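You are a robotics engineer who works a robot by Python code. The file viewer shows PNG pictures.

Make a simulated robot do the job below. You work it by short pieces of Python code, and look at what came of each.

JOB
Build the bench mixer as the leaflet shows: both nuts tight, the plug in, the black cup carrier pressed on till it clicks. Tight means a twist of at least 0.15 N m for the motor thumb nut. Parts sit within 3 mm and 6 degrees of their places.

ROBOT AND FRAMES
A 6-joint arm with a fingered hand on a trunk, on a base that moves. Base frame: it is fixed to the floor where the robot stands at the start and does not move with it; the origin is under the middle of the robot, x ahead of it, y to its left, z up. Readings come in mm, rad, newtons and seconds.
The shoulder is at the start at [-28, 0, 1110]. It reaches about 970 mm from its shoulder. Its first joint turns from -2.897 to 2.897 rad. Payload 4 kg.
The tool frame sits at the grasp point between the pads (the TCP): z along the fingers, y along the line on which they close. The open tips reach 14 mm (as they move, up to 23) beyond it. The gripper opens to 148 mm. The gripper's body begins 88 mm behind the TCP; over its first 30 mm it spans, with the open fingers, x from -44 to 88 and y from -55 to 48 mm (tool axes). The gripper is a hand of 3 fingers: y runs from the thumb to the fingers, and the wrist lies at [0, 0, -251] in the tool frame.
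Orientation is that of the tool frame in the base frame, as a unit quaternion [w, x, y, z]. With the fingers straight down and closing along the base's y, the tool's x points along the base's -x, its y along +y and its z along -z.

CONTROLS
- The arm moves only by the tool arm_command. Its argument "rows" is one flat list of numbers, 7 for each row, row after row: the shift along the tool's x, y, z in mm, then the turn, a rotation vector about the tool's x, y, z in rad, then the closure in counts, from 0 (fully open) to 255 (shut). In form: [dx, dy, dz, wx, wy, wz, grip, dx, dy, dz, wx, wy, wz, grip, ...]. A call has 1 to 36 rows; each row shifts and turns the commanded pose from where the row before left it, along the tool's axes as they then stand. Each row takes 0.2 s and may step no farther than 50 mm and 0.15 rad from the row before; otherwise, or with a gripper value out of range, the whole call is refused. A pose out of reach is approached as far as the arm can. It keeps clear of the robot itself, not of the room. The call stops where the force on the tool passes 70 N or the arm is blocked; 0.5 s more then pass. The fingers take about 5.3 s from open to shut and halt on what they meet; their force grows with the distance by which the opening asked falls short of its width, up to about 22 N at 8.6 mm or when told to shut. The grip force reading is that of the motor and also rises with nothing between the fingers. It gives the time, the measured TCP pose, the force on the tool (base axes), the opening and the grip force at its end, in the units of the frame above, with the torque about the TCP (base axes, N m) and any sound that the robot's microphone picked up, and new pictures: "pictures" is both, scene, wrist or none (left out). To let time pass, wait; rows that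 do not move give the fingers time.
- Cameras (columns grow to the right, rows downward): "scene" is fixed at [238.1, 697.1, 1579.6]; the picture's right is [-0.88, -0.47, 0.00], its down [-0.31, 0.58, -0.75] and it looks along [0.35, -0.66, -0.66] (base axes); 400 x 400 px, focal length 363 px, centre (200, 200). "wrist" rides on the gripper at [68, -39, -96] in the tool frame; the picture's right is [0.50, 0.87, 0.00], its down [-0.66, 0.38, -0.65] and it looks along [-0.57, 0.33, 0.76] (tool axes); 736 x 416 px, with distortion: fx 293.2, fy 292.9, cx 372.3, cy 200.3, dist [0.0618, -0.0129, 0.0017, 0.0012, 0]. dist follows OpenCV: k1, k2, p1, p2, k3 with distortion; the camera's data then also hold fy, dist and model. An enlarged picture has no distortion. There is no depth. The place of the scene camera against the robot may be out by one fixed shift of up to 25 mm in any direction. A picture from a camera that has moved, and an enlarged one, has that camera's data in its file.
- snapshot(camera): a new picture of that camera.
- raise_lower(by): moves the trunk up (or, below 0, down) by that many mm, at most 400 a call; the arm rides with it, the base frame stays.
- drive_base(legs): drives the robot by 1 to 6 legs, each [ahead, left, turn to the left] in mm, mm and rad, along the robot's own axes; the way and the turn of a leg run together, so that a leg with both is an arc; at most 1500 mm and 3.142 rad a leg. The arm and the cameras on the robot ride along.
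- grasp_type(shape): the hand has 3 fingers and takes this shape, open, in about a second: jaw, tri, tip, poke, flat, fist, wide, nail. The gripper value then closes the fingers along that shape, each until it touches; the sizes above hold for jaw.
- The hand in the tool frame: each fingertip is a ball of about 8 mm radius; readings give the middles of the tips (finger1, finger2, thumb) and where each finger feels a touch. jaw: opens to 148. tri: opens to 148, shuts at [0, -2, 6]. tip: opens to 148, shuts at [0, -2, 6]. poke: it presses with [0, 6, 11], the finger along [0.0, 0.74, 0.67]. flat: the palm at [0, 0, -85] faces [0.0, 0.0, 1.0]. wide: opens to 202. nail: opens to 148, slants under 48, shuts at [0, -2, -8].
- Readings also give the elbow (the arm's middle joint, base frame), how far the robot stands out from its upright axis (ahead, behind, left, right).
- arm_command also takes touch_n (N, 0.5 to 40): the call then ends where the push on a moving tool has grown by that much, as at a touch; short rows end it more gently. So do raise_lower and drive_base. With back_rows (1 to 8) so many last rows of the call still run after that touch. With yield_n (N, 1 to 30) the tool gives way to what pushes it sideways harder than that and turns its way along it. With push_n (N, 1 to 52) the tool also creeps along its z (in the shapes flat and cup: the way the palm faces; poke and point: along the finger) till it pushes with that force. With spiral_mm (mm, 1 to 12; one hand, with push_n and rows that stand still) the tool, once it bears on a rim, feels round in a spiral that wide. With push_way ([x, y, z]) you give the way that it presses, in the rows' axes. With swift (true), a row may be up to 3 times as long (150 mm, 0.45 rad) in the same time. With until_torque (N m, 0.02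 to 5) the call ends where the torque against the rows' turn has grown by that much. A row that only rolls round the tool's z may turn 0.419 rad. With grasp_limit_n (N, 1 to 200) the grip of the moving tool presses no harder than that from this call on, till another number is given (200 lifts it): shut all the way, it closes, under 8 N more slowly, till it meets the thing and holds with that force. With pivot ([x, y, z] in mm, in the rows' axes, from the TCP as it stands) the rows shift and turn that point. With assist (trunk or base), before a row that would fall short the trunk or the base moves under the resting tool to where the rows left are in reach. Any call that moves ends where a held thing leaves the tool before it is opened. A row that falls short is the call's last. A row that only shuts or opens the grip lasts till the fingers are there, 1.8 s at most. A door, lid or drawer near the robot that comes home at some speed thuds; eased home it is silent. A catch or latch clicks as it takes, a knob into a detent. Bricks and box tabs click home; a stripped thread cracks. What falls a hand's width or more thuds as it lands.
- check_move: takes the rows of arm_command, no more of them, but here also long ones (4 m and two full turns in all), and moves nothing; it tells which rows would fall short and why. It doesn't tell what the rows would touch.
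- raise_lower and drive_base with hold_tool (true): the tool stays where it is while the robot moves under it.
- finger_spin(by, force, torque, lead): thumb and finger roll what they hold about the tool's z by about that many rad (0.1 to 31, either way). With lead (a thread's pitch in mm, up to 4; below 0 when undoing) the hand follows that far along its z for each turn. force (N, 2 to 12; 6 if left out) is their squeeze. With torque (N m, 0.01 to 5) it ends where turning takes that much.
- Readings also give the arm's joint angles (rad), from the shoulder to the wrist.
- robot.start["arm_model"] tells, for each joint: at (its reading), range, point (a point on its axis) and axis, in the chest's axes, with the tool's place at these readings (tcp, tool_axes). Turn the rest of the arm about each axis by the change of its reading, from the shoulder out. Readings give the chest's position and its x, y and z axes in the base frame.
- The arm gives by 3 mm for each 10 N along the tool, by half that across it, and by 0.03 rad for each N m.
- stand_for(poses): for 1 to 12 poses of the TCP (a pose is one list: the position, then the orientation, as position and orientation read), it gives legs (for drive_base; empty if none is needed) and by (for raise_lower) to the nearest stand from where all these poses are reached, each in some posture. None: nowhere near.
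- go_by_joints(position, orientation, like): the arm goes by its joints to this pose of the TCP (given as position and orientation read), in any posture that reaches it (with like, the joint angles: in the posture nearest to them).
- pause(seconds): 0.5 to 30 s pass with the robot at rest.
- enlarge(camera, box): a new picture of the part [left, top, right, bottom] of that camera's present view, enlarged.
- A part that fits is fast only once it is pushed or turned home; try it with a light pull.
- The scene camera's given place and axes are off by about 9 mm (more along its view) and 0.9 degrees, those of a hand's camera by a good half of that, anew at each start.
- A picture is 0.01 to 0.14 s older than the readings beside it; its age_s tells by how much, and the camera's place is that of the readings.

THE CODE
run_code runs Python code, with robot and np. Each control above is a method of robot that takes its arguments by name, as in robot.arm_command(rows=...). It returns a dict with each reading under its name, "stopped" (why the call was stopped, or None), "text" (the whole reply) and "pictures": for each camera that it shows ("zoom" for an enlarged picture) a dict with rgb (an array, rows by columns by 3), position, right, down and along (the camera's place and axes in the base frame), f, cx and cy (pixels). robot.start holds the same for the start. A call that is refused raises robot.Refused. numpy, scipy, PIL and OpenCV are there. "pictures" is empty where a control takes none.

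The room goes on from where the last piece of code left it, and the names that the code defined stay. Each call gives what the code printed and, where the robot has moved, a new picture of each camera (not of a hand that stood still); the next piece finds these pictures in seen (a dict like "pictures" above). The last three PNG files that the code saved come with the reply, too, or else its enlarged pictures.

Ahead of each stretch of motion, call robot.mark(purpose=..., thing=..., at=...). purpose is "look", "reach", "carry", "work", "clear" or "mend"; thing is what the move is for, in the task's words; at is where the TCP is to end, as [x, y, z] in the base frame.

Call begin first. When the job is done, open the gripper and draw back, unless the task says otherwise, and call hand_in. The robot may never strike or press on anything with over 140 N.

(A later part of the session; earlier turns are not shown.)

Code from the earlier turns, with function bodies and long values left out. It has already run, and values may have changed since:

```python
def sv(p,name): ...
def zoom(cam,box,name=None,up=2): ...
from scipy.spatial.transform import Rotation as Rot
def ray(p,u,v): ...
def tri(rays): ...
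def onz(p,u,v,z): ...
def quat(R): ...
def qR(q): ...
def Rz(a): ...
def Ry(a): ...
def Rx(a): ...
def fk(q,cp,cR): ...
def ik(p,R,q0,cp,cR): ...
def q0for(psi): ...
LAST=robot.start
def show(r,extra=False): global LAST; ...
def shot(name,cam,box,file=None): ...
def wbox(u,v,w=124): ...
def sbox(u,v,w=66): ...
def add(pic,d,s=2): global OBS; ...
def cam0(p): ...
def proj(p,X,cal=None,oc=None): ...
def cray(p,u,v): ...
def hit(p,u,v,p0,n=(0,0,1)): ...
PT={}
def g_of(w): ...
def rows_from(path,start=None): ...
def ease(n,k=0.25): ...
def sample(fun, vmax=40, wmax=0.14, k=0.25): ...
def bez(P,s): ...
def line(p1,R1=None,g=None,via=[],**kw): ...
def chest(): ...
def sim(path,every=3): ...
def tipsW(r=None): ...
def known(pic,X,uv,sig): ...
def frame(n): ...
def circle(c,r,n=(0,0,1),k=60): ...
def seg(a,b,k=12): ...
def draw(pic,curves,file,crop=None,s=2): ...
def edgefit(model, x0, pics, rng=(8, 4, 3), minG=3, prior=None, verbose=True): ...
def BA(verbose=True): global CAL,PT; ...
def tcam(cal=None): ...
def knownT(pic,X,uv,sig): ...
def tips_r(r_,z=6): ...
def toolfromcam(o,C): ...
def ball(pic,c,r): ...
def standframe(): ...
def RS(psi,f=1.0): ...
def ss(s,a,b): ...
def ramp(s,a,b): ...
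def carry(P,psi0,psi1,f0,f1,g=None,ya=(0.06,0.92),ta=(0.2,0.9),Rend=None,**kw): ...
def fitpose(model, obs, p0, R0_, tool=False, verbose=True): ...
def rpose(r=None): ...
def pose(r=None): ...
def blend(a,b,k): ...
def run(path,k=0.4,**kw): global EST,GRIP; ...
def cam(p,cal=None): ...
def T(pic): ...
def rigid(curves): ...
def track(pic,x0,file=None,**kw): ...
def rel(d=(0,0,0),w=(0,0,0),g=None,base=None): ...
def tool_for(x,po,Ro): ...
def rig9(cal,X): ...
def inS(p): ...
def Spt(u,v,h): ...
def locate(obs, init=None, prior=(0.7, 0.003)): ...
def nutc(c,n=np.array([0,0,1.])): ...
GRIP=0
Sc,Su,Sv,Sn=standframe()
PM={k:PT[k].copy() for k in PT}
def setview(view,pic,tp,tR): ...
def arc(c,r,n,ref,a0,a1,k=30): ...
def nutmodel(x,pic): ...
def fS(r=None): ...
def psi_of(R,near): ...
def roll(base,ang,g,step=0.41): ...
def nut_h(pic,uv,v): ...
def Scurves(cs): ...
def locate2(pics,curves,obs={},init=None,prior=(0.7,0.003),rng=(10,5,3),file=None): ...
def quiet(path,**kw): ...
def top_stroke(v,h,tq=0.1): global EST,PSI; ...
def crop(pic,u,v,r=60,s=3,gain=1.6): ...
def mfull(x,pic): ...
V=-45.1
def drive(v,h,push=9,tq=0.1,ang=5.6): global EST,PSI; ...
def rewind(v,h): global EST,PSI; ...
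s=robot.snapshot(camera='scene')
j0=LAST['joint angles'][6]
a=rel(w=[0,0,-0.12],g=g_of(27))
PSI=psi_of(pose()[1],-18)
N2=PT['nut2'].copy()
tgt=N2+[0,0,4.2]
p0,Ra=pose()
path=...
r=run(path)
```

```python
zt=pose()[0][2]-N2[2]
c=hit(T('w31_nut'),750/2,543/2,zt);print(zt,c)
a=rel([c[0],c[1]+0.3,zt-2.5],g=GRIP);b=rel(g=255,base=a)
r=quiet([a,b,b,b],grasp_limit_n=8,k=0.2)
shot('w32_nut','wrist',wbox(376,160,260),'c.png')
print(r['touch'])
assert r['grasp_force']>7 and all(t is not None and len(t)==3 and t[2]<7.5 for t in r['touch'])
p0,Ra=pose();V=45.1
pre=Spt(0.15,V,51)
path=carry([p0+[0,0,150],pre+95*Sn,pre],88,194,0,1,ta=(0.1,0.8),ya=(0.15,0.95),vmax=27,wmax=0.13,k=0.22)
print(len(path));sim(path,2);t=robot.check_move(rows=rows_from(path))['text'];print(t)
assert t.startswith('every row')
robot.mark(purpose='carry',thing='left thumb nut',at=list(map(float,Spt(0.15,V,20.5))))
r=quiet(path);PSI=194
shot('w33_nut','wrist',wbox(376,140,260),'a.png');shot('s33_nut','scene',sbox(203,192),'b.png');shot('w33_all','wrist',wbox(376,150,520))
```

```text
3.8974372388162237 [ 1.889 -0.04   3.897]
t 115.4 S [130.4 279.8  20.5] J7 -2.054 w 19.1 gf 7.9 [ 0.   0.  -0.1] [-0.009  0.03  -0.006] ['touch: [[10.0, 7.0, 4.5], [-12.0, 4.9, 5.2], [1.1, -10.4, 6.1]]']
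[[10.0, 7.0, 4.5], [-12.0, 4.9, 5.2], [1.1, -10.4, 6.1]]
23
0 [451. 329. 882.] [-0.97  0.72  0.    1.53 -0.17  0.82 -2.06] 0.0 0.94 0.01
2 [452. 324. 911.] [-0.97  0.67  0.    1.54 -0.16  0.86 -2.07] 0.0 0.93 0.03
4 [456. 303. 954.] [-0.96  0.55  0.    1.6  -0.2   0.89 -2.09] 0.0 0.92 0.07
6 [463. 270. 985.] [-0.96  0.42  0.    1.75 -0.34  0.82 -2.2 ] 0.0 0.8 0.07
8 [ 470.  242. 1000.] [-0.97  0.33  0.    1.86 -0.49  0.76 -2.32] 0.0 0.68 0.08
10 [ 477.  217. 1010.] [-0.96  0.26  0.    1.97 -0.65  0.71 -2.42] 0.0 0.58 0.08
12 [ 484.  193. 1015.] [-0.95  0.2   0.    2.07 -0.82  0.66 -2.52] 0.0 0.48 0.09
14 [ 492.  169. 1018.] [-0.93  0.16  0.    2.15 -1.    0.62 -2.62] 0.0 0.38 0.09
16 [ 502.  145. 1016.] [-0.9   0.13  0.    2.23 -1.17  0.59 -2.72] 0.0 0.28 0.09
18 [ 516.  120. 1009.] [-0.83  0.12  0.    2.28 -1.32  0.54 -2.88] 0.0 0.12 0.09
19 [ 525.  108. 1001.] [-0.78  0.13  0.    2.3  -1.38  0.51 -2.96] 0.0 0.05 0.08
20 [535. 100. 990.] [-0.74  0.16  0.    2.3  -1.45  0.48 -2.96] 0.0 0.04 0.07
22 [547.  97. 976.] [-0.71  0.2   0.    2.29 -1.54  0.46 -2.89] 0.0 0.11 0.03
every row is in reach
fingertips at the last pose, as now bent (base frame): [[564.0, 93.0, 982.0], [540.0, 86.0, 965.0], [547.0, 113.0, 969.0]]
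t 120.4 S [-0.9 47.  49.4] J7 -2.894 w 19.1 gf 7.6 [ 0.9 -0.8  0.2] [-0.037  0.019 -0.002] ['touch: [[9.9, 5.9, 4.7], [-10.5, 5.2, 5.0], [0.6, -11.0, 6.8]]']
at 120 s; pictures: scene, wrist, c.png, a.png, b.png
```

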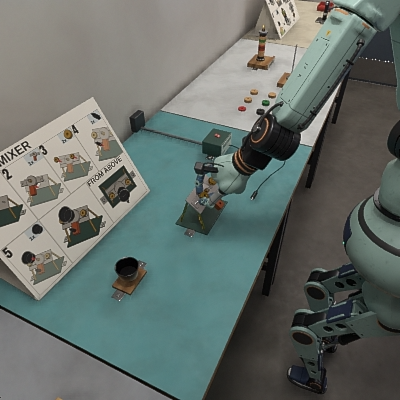

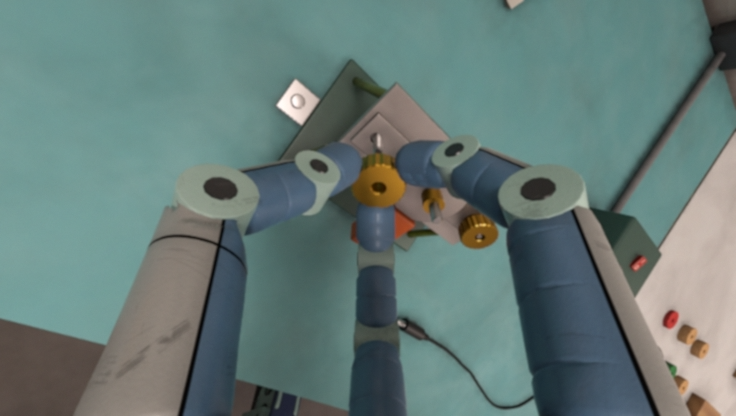

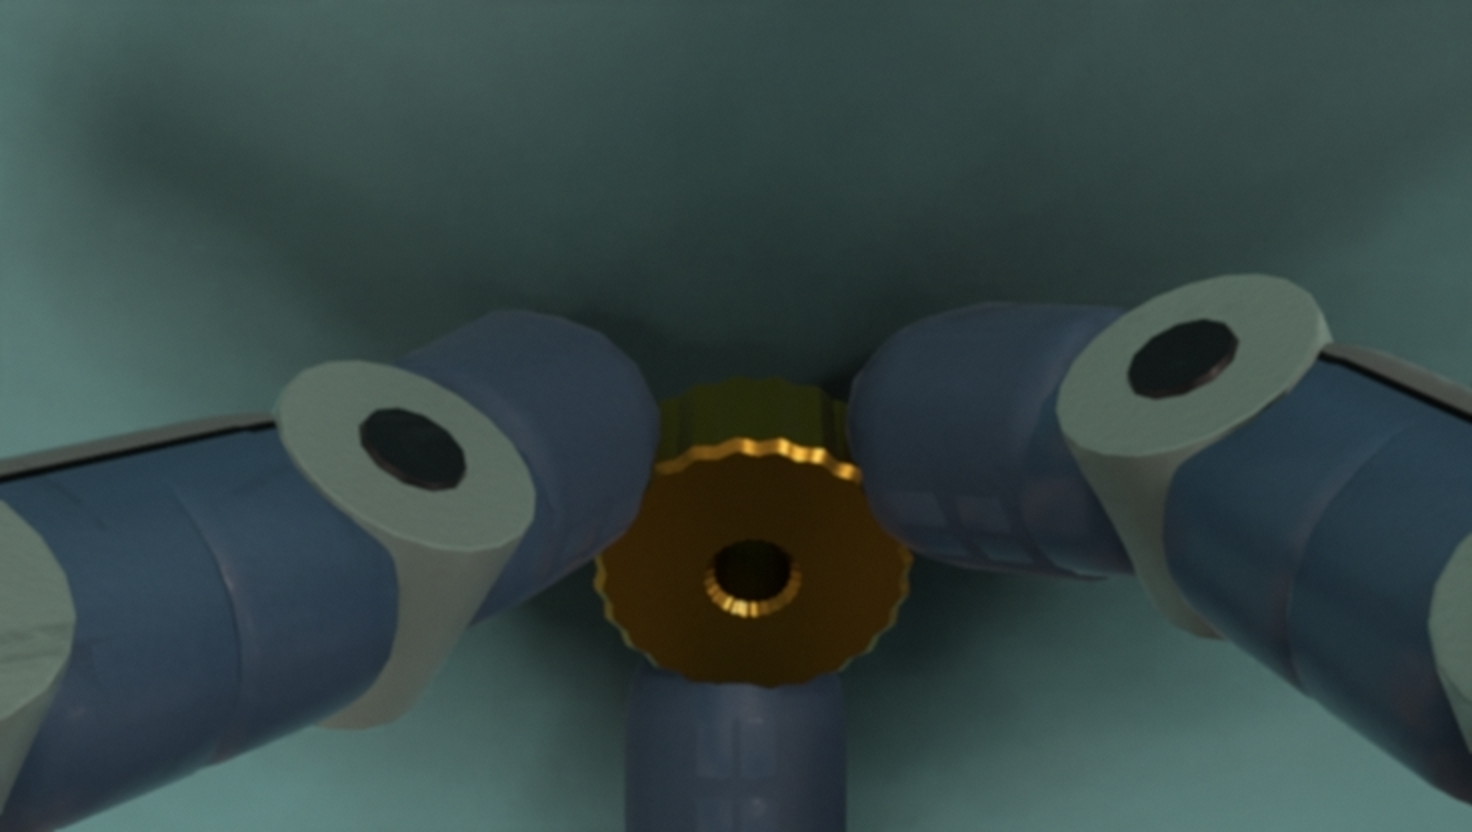

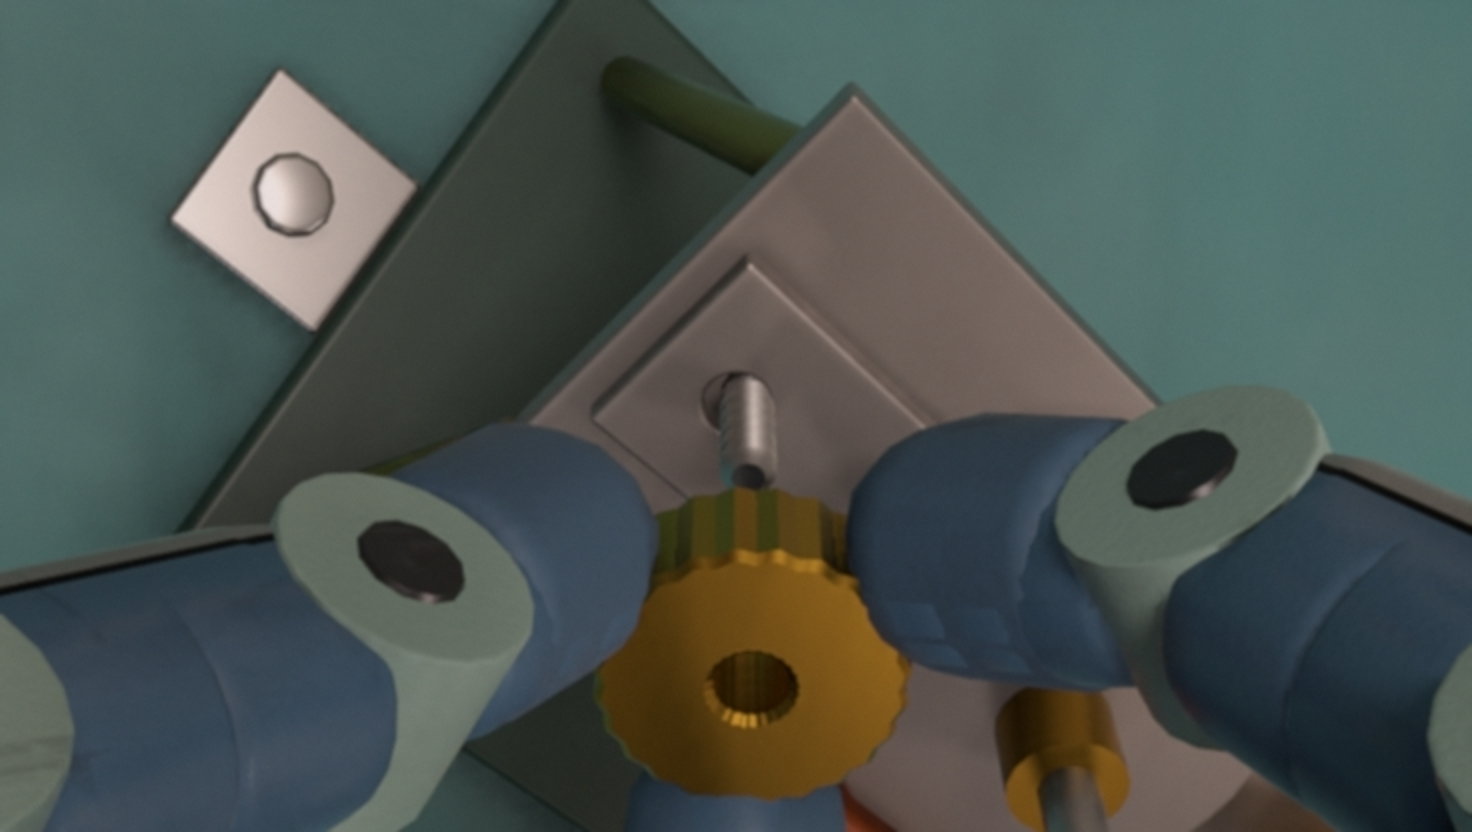

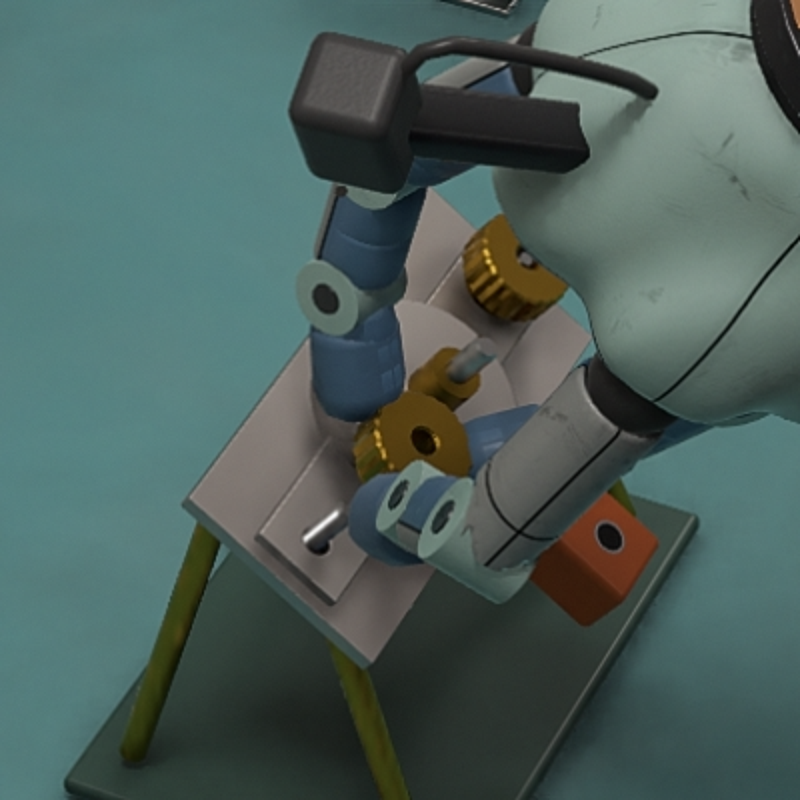

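```python
tp,tR=locate({'w33_nut':{'studLtip':(751,476),'plateTL':(853,92),'boltL':(292,194)}})
setview('w33','w33_nut',tp,tR);PSI=psi_of(tR,194)
print('tool',inS(tp),PSI,np.degrees(Rot.from_matrix(RS(PSI).T@tR).as_rotvec()))
c,e=tri([cray('w33_nut',751/2,688/2),cray('s33_nut',426/2,440/2)]);print(inS(c),e,tR.T@(c-tp))
nt=hit(T('w33_nut'),751/2,688/2,1.8);print(nt,inS(tp+tR@nt))
draw('w33_all',[PM['studRtip'],PM['studLtip'],PM['plateBR'],PM['plateTR']],'a.png')
```

```text
loc [-0.25  0.96 -0.89] [ 0.5 -0.9 -0.2] [-0.3 -0.1 -0.1  0.2  0.1 -0.2 -0.4  1.4 -1.3  0.2 -0.3 -0.1]
tool [ 0.423 46.826 49.771] 193.95616464013813 [ 0.014  0.056 -0.   ]
[-1.107 47.006 49.459] [0.2, 0.2] [1.528 0.194 0.314]
[0.768 0.67  1.8  ] [-0.485 46.361 47.972]
at 120 s; pictures: a.png
```

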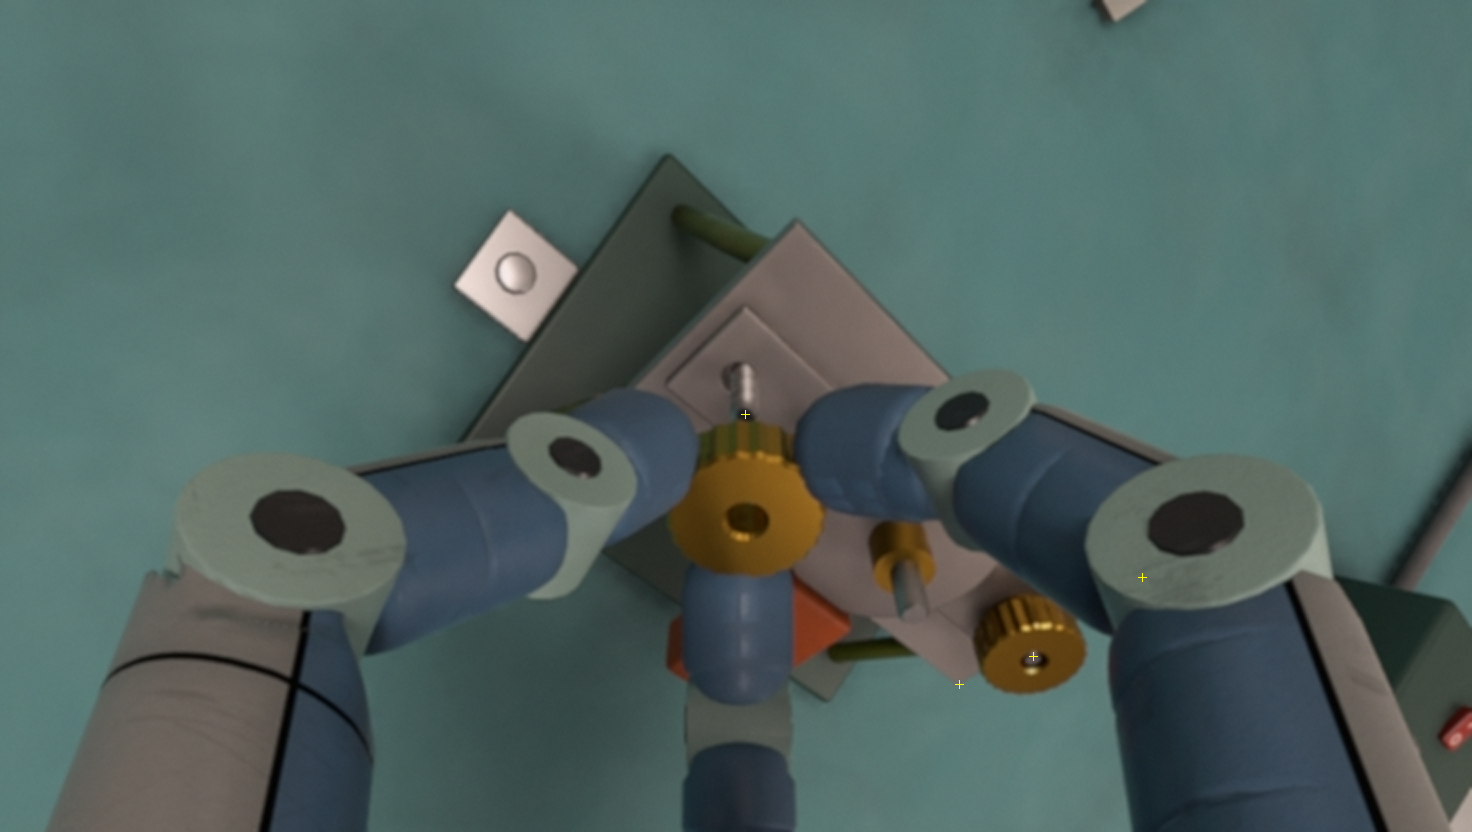

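```python
EST=(tp,tR)
nt=np.array([0.8,0.6,1.7]);Rt=RS(194)
path=[(Spt(0.17,45.1,h)-Rt@nt,Rt,255) for h in [44,39,35,32,30,28.5,27,25,23,21.5,20.3,19.5,18.8]]
r=quiet(path,touch_n=3.5,k=0.15)
shot('w34_nut','wrist',wbox(376,150,260),'a.png');shot('s34_nut','scene',sbox(203,192),'b.png')
```

```text
t 123.3 S [ 0.2 44.7 21.5] J7 -2.775 w 19.6 gf 8.2 [ 0.1 -0.2  0.3] [-0.019 -0.001 -0.026] ['touch: [[9.8, 5.6, 5.5], [-9.8, 4.6, 4.8], [0.7, -11.3, 5.9]]']
at 123 s; pictures: scene, wrist, a.png, b.png
```

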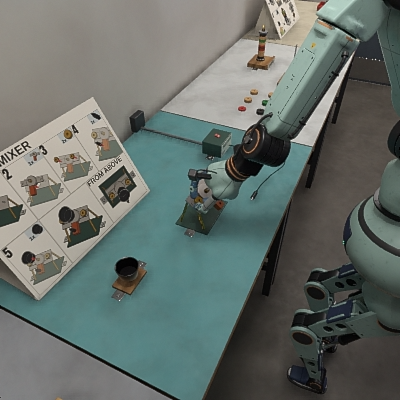

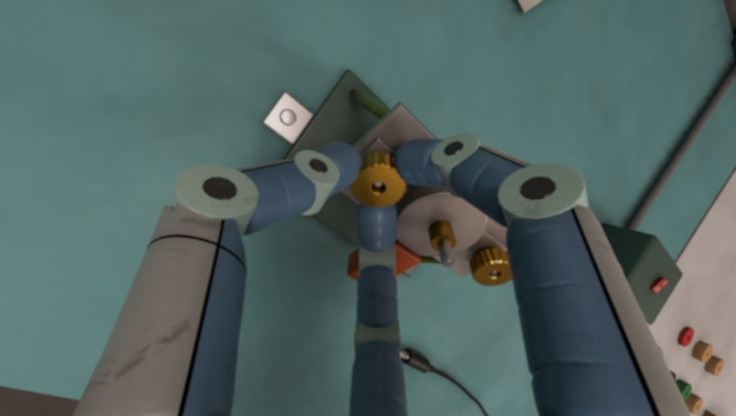

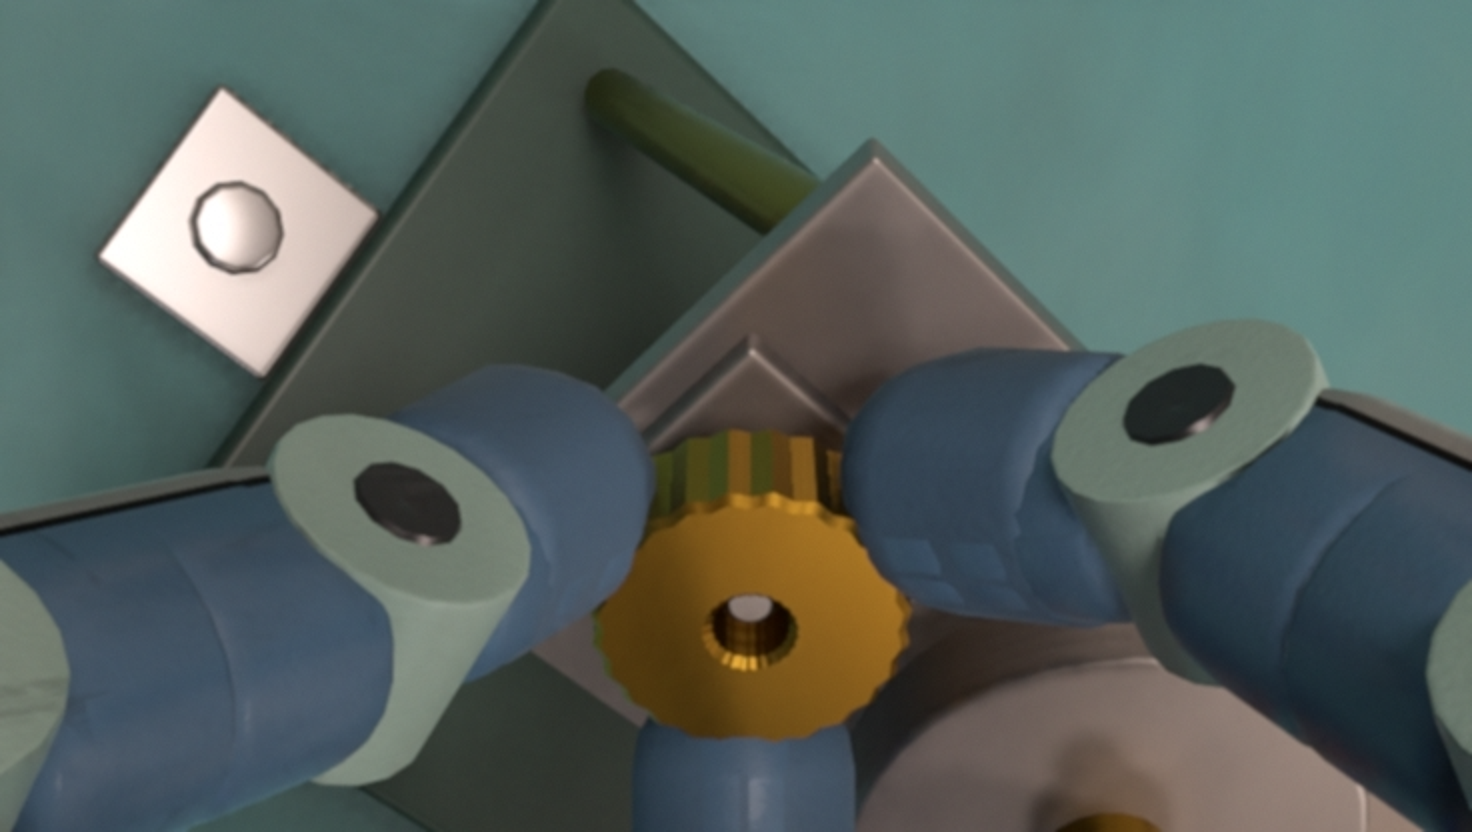

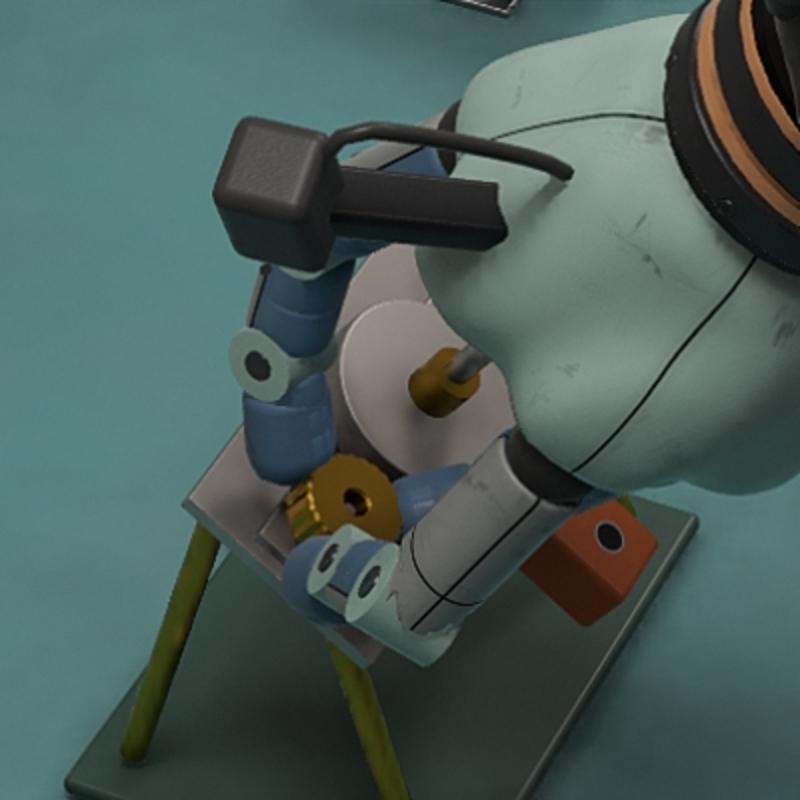

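```python
robot.mark(purpose='work',thing='left thumb nut',at=list(map(float,Spt(0.15,V,18.5))))
e=inS(pose()[0])
quiet(roll(rel(),np.radians(30),255,0.11),push_n=2.5,until_torque=0.12);PSI=psi_of(pose()[1],164)
EST=blend((Spt(e[0],e[1],20.3),RS(PSI)),rpose(),0.15)
a=rel(g=g_of(27));b=(Spt(0.15,V,27),RS(PSI+7),g_of(27));c=(Spt(0.15,V,35.5),RS(PSI+15),g_of(27))
d=rel(w=[0,0,-0.26],g=g_of(12),base=c)
quiet([a,a,b,c,d,d,d],k=0.15);PSI=psi_of(pose()[1],PSI+30)
shot('w35a_nut','wrist',wbox(378,165,124),'a.png')
r=drive(V,31,push=8,tq=0.08,ang=5.65)
shot('w35_nut','wrist',wbox(378,165,124),'b.png')
```

```text
t 124.7 S [-0.6 43.4 21. ] J7 -2.279 w 19.7 gf 7.6 [-0.3  1.6  0.7] [-0.027 -0.031  0.005] ['touch: [[10.0, 6.3, 4.4], [-11.0, 4.1, 4.8], [1.0, -10.3, 5.7]]']
t 127.0 S [ 1.1 43.9 35.9] J7 -2.838 w 13.4 gf 0.1 [ 0.  -0.2 -0.1] [ 0.009  0.01  -0.03 ] []
t 130.9 S [-0.8 45.  32.9] J7 2.806 w 12.9 gf 0.0 [-2.7  1.9  8. ] [ 0.056 -0.038  0.028] ['touch: [-, [-11.0, 5.5, 15.2], -]']
at 131 s; pictures: scene, wrist, a.png, b.png
```

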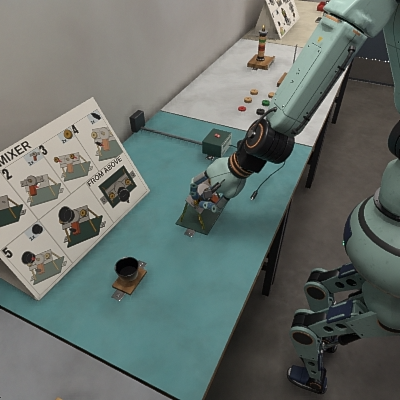

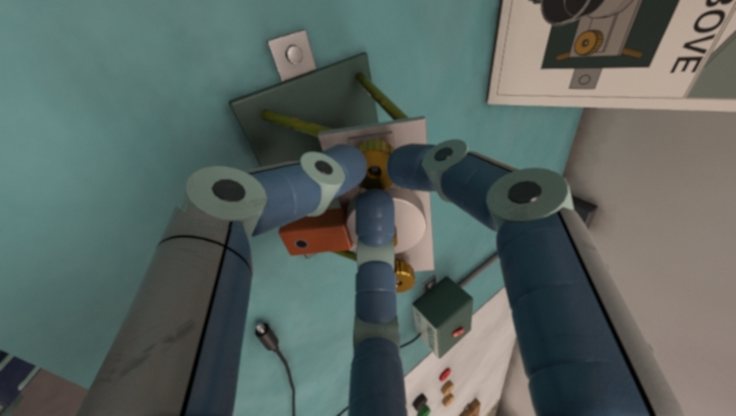

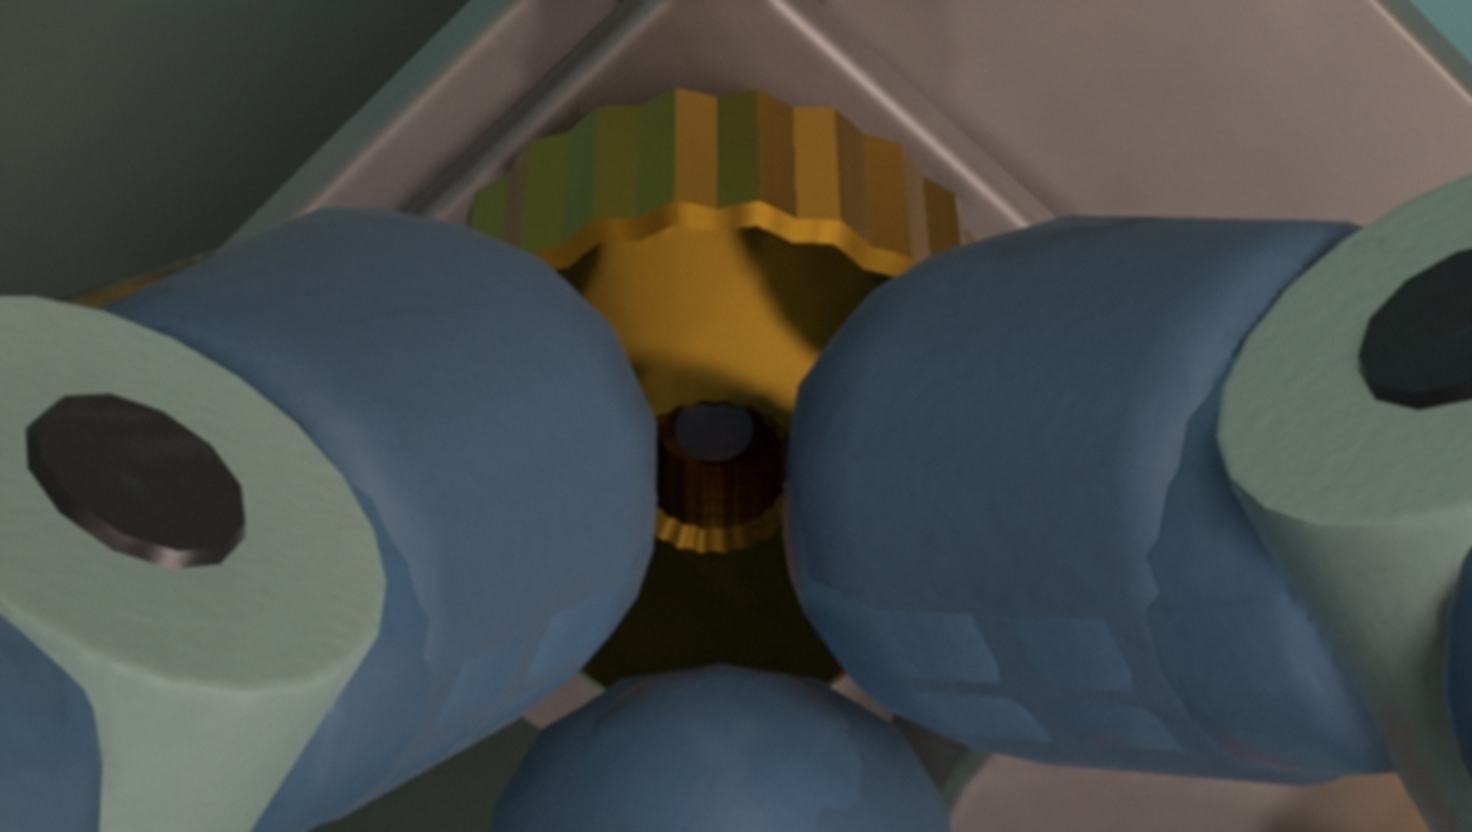

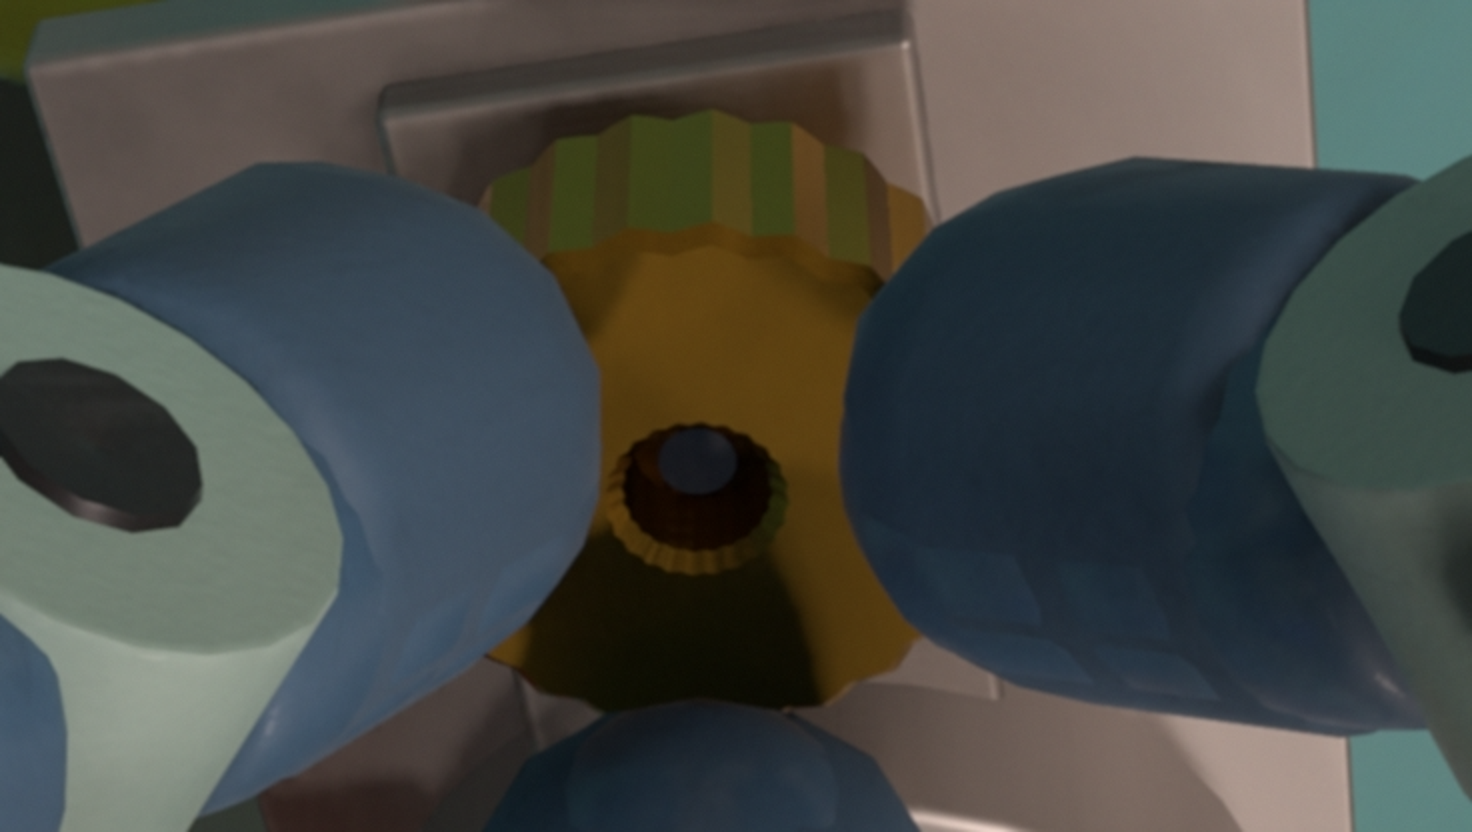

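```python
tp,tR=locate({'w35_nut':{'studLtip':(698,460),'plateBL':(26,68)}})
print('tool',inS(tp),inS(pose()[0]),np.degrees(Rot.from_matrix(RS(PSI).T@tR).as_rotvec()))
assert np.linalg.norm(tp-pose()[0])<2 and Rot.from_matrix(tR@pose()[1].T).magnitude()<0.008
EST=blend(pose(),(tp,tR),0.7)
rewind(V,34.5)
r=drive(V,30,push=8,tq=0.08,ang=5.65)
shot('w36_nut','wrist',wbox(378,165,124),'a.png')
if not r['stopped']:
    EST=(Spt(*inS(pose()[0])[:2],0.5*(inS(pose()[0])[2]+30.8)),pose()[1])
    rewind(V,33.8)
    r=drive(V,29.2,push=8,tq=0.08,ang=5.65)
    shot('w37_nut','wrist',wbox(378,165,124),'b.png')
```

```text
loc [0.14 0.34 0.38] [-0.7  1.7  1.1] [ 0.8 -0.5 -0.3  0.2  0.2  0.5  0.5 -0.2  0.6  0.4]
tool [-0.334 45.419 33.108] [ 0.006 45.082 32.884] [ 0.106 -0.053 -0.073]
t 134.2 S [-0.3 44.  34.1] J7 -2.8 w 12.2 gf 0.0 [ 1.  -0.5  0.1] [-0.002  0.06  -0.001] []
t 138.1 S [ 0.2 43.7 31.7] J7 2.873 w 11.3 gf 0.1 [-2.7 -2.7  8.7] [0.107 0.014 0.039] ['touch: [[9.0, 5.7, 12.0], [-8.9, 5.8, 12.1], [0.4, -11.6, 11.9]]']
t 141.6 S [ 0.3 43.6 33.1] J7 -2.813 w 12.2 gf 0.1 [-0.1  0.4 -1.1] [-0.002 -0.02  -0.014] []
t 145.6 S [-0.4 44.9 30.4] J7 2.836 w 13.9 gf 5.5 [-0.2 -2.4  8.3] [-0.009  0.     0.03 ] ['touch: [[8.8, 5.5, 13.3], [-10.0, 4.9, 13.0], [0.0, -11.0, 13.8]]']
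at 146 s; pictures: scene, wrist, a.png, b.png
```

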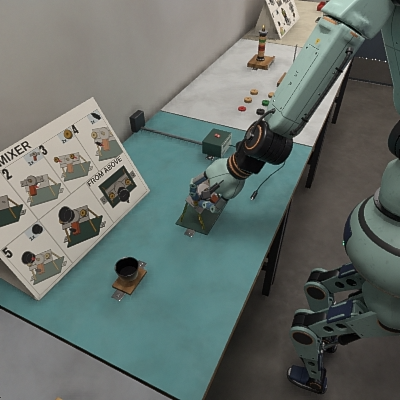

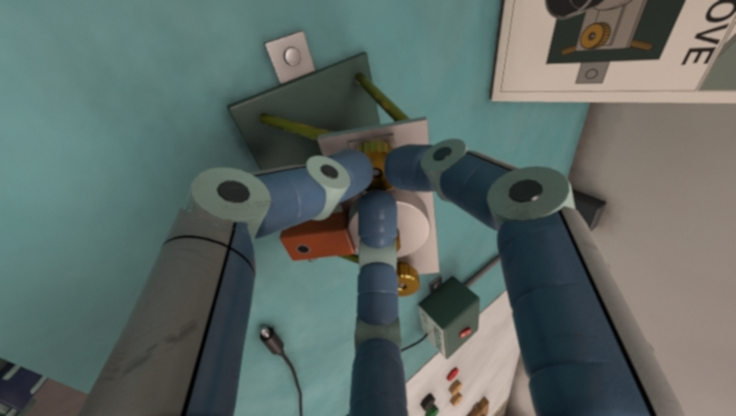

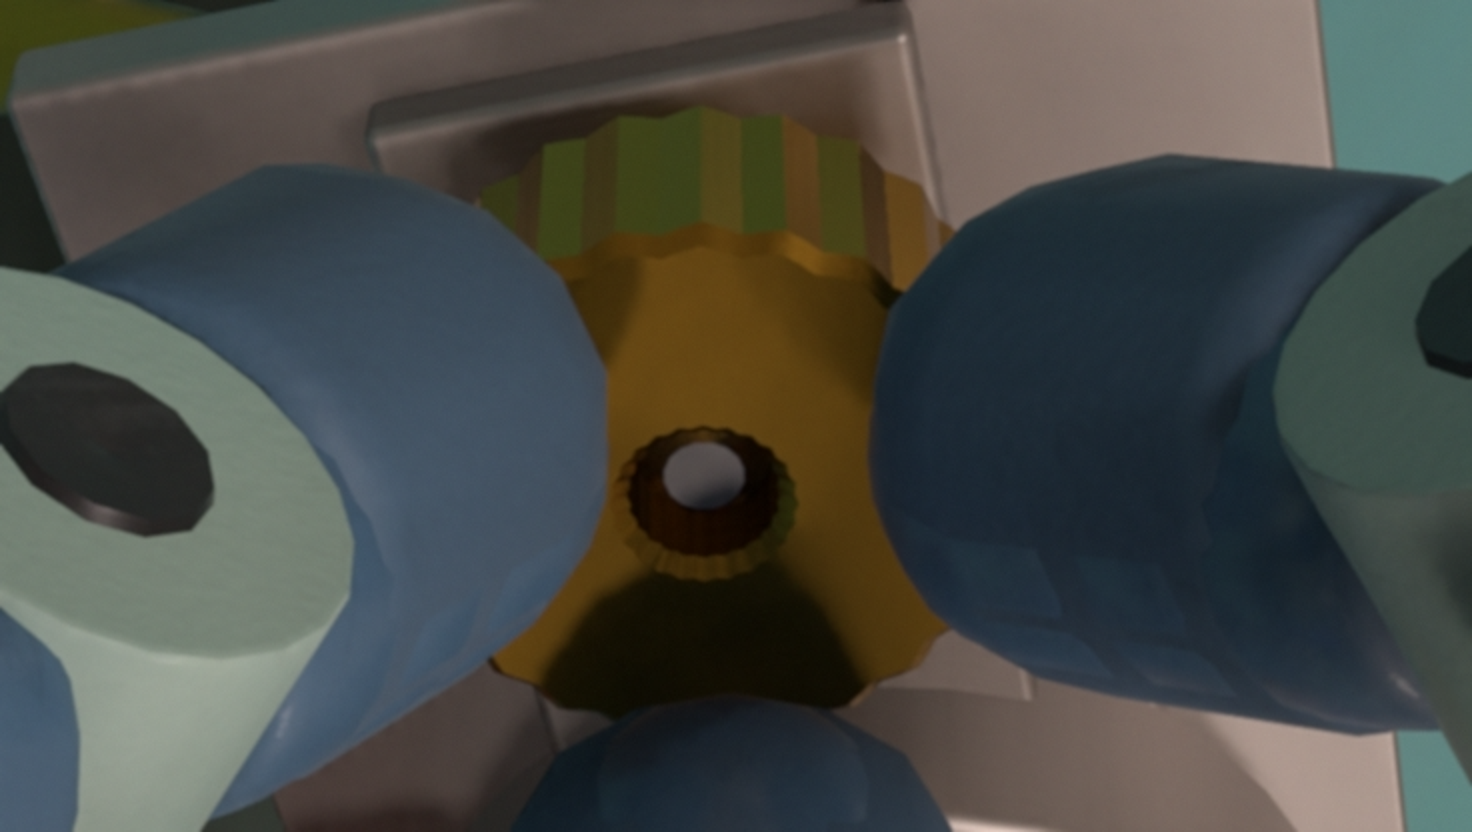

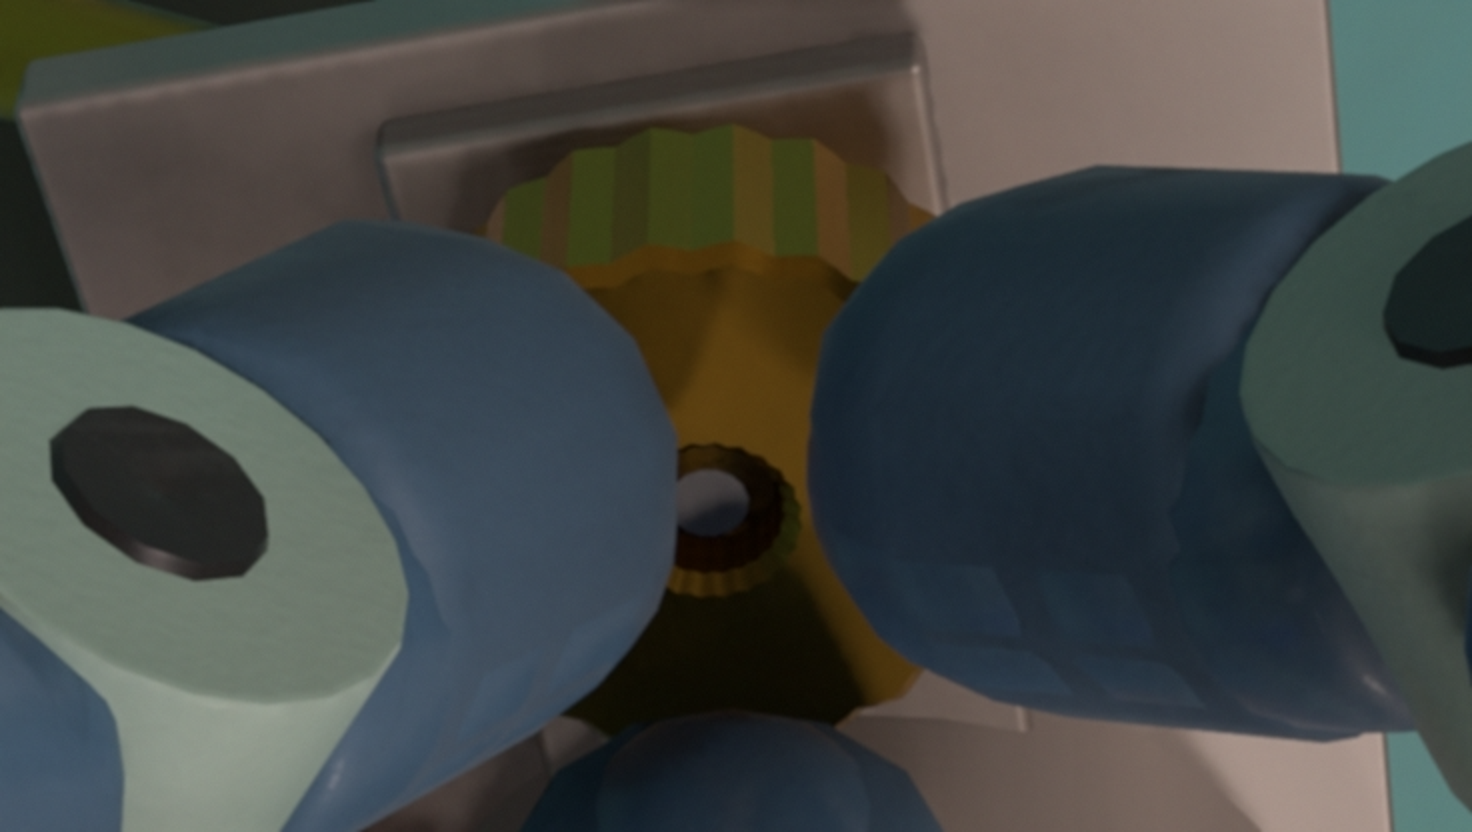

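```python
p,R=pose();EST=(p-Sn*2.4,R)
a=(Spt(0.3,V,33.3),RS(PSI),g_of(17));back=-np.radians(186-PSI)
path=[a]+roll(a,back,g_of(17))
path=[(p,R,g if i<6 else g_of(13)) for i,(p,R,g) in enumerate(path)]
r=quiet(path,k=0.15);PSI=psi_of(pose()[1],186)
assert not r['stopped']
r=drive(V,28.4,push=8,tq=0.08,ang=np.radians(230));print(PSI)
shot('w38_nut','wrist',wbox(378,165,124),'b.png')
```

```text
t 148.9 S [ 0.3 45.8 32.6] J7 -2.679 w 13.2 gf 0.0 [-0.4 -0.9  0.6] [ 0.027  0.041 -0.005] []
t 152.2 S [-0.3 44.4 27.8] J7 1.333 w 12.7 gf 0.0 [ 0.5 -1.   7.3] [0.009 0.021 0.055] ['touch: [[8.9, 5.8, 10.7], [-9.6, 6.7, 11.3], [0.2, -12.2, 10.9]]']
-43.81000543989276
at 152 s; pictures: scene, wrist, b.png
```

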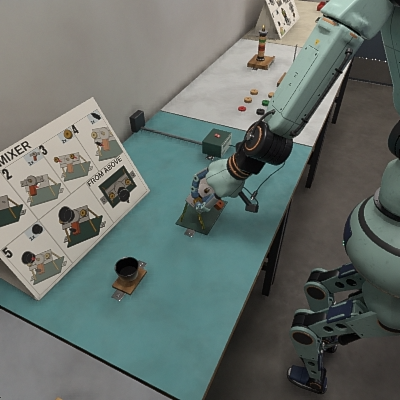

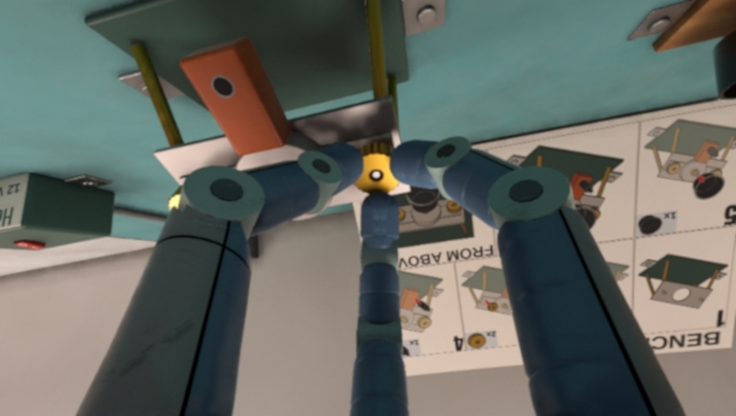

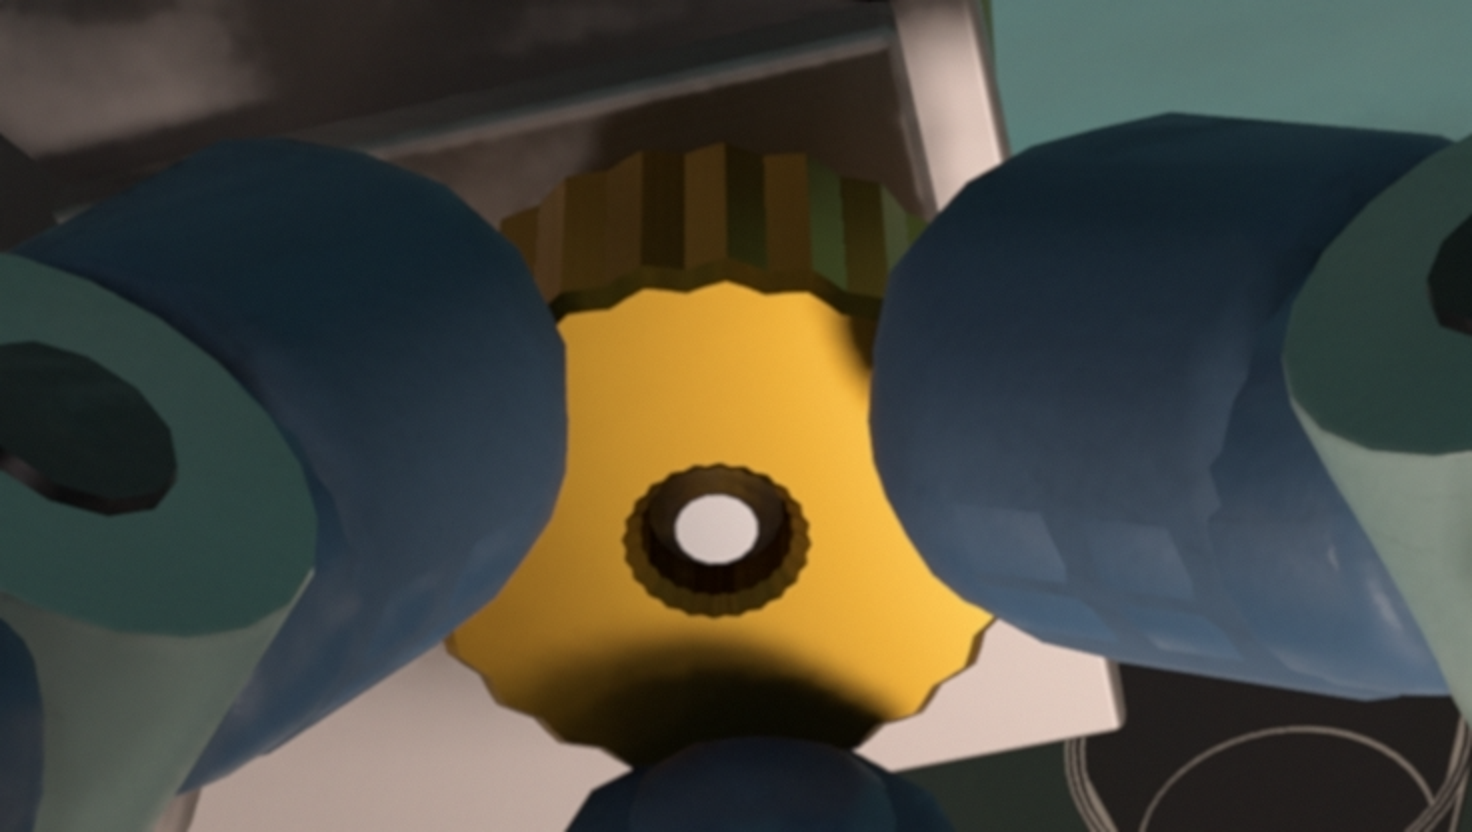

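```python
p,R=pose();e=inS(p);EST=(Spt(e[0],e[1],28.3-2.2),R)
a=(Spt(0.2,V,29),RS(-44),g_of(28))
path=[a,a]+[(Spt(0.2,V,h),RS(-44),g_of(28)) for h in [25,21,19.2]]
quiet(path,k=0.15);PSI=-44
shot('w39a_nut','wrist',wbox(378,178,124),'a.png')
```

```text
t 153.5 S [ 0.  44.6 19. ] J7 1.367 w 28.6 gf 0.1 [ 0.1 -0.4 -0.2] [ 0.028 -0.009 -0.004] []
at 154 s; pictures: scene, wrist, a.png
```

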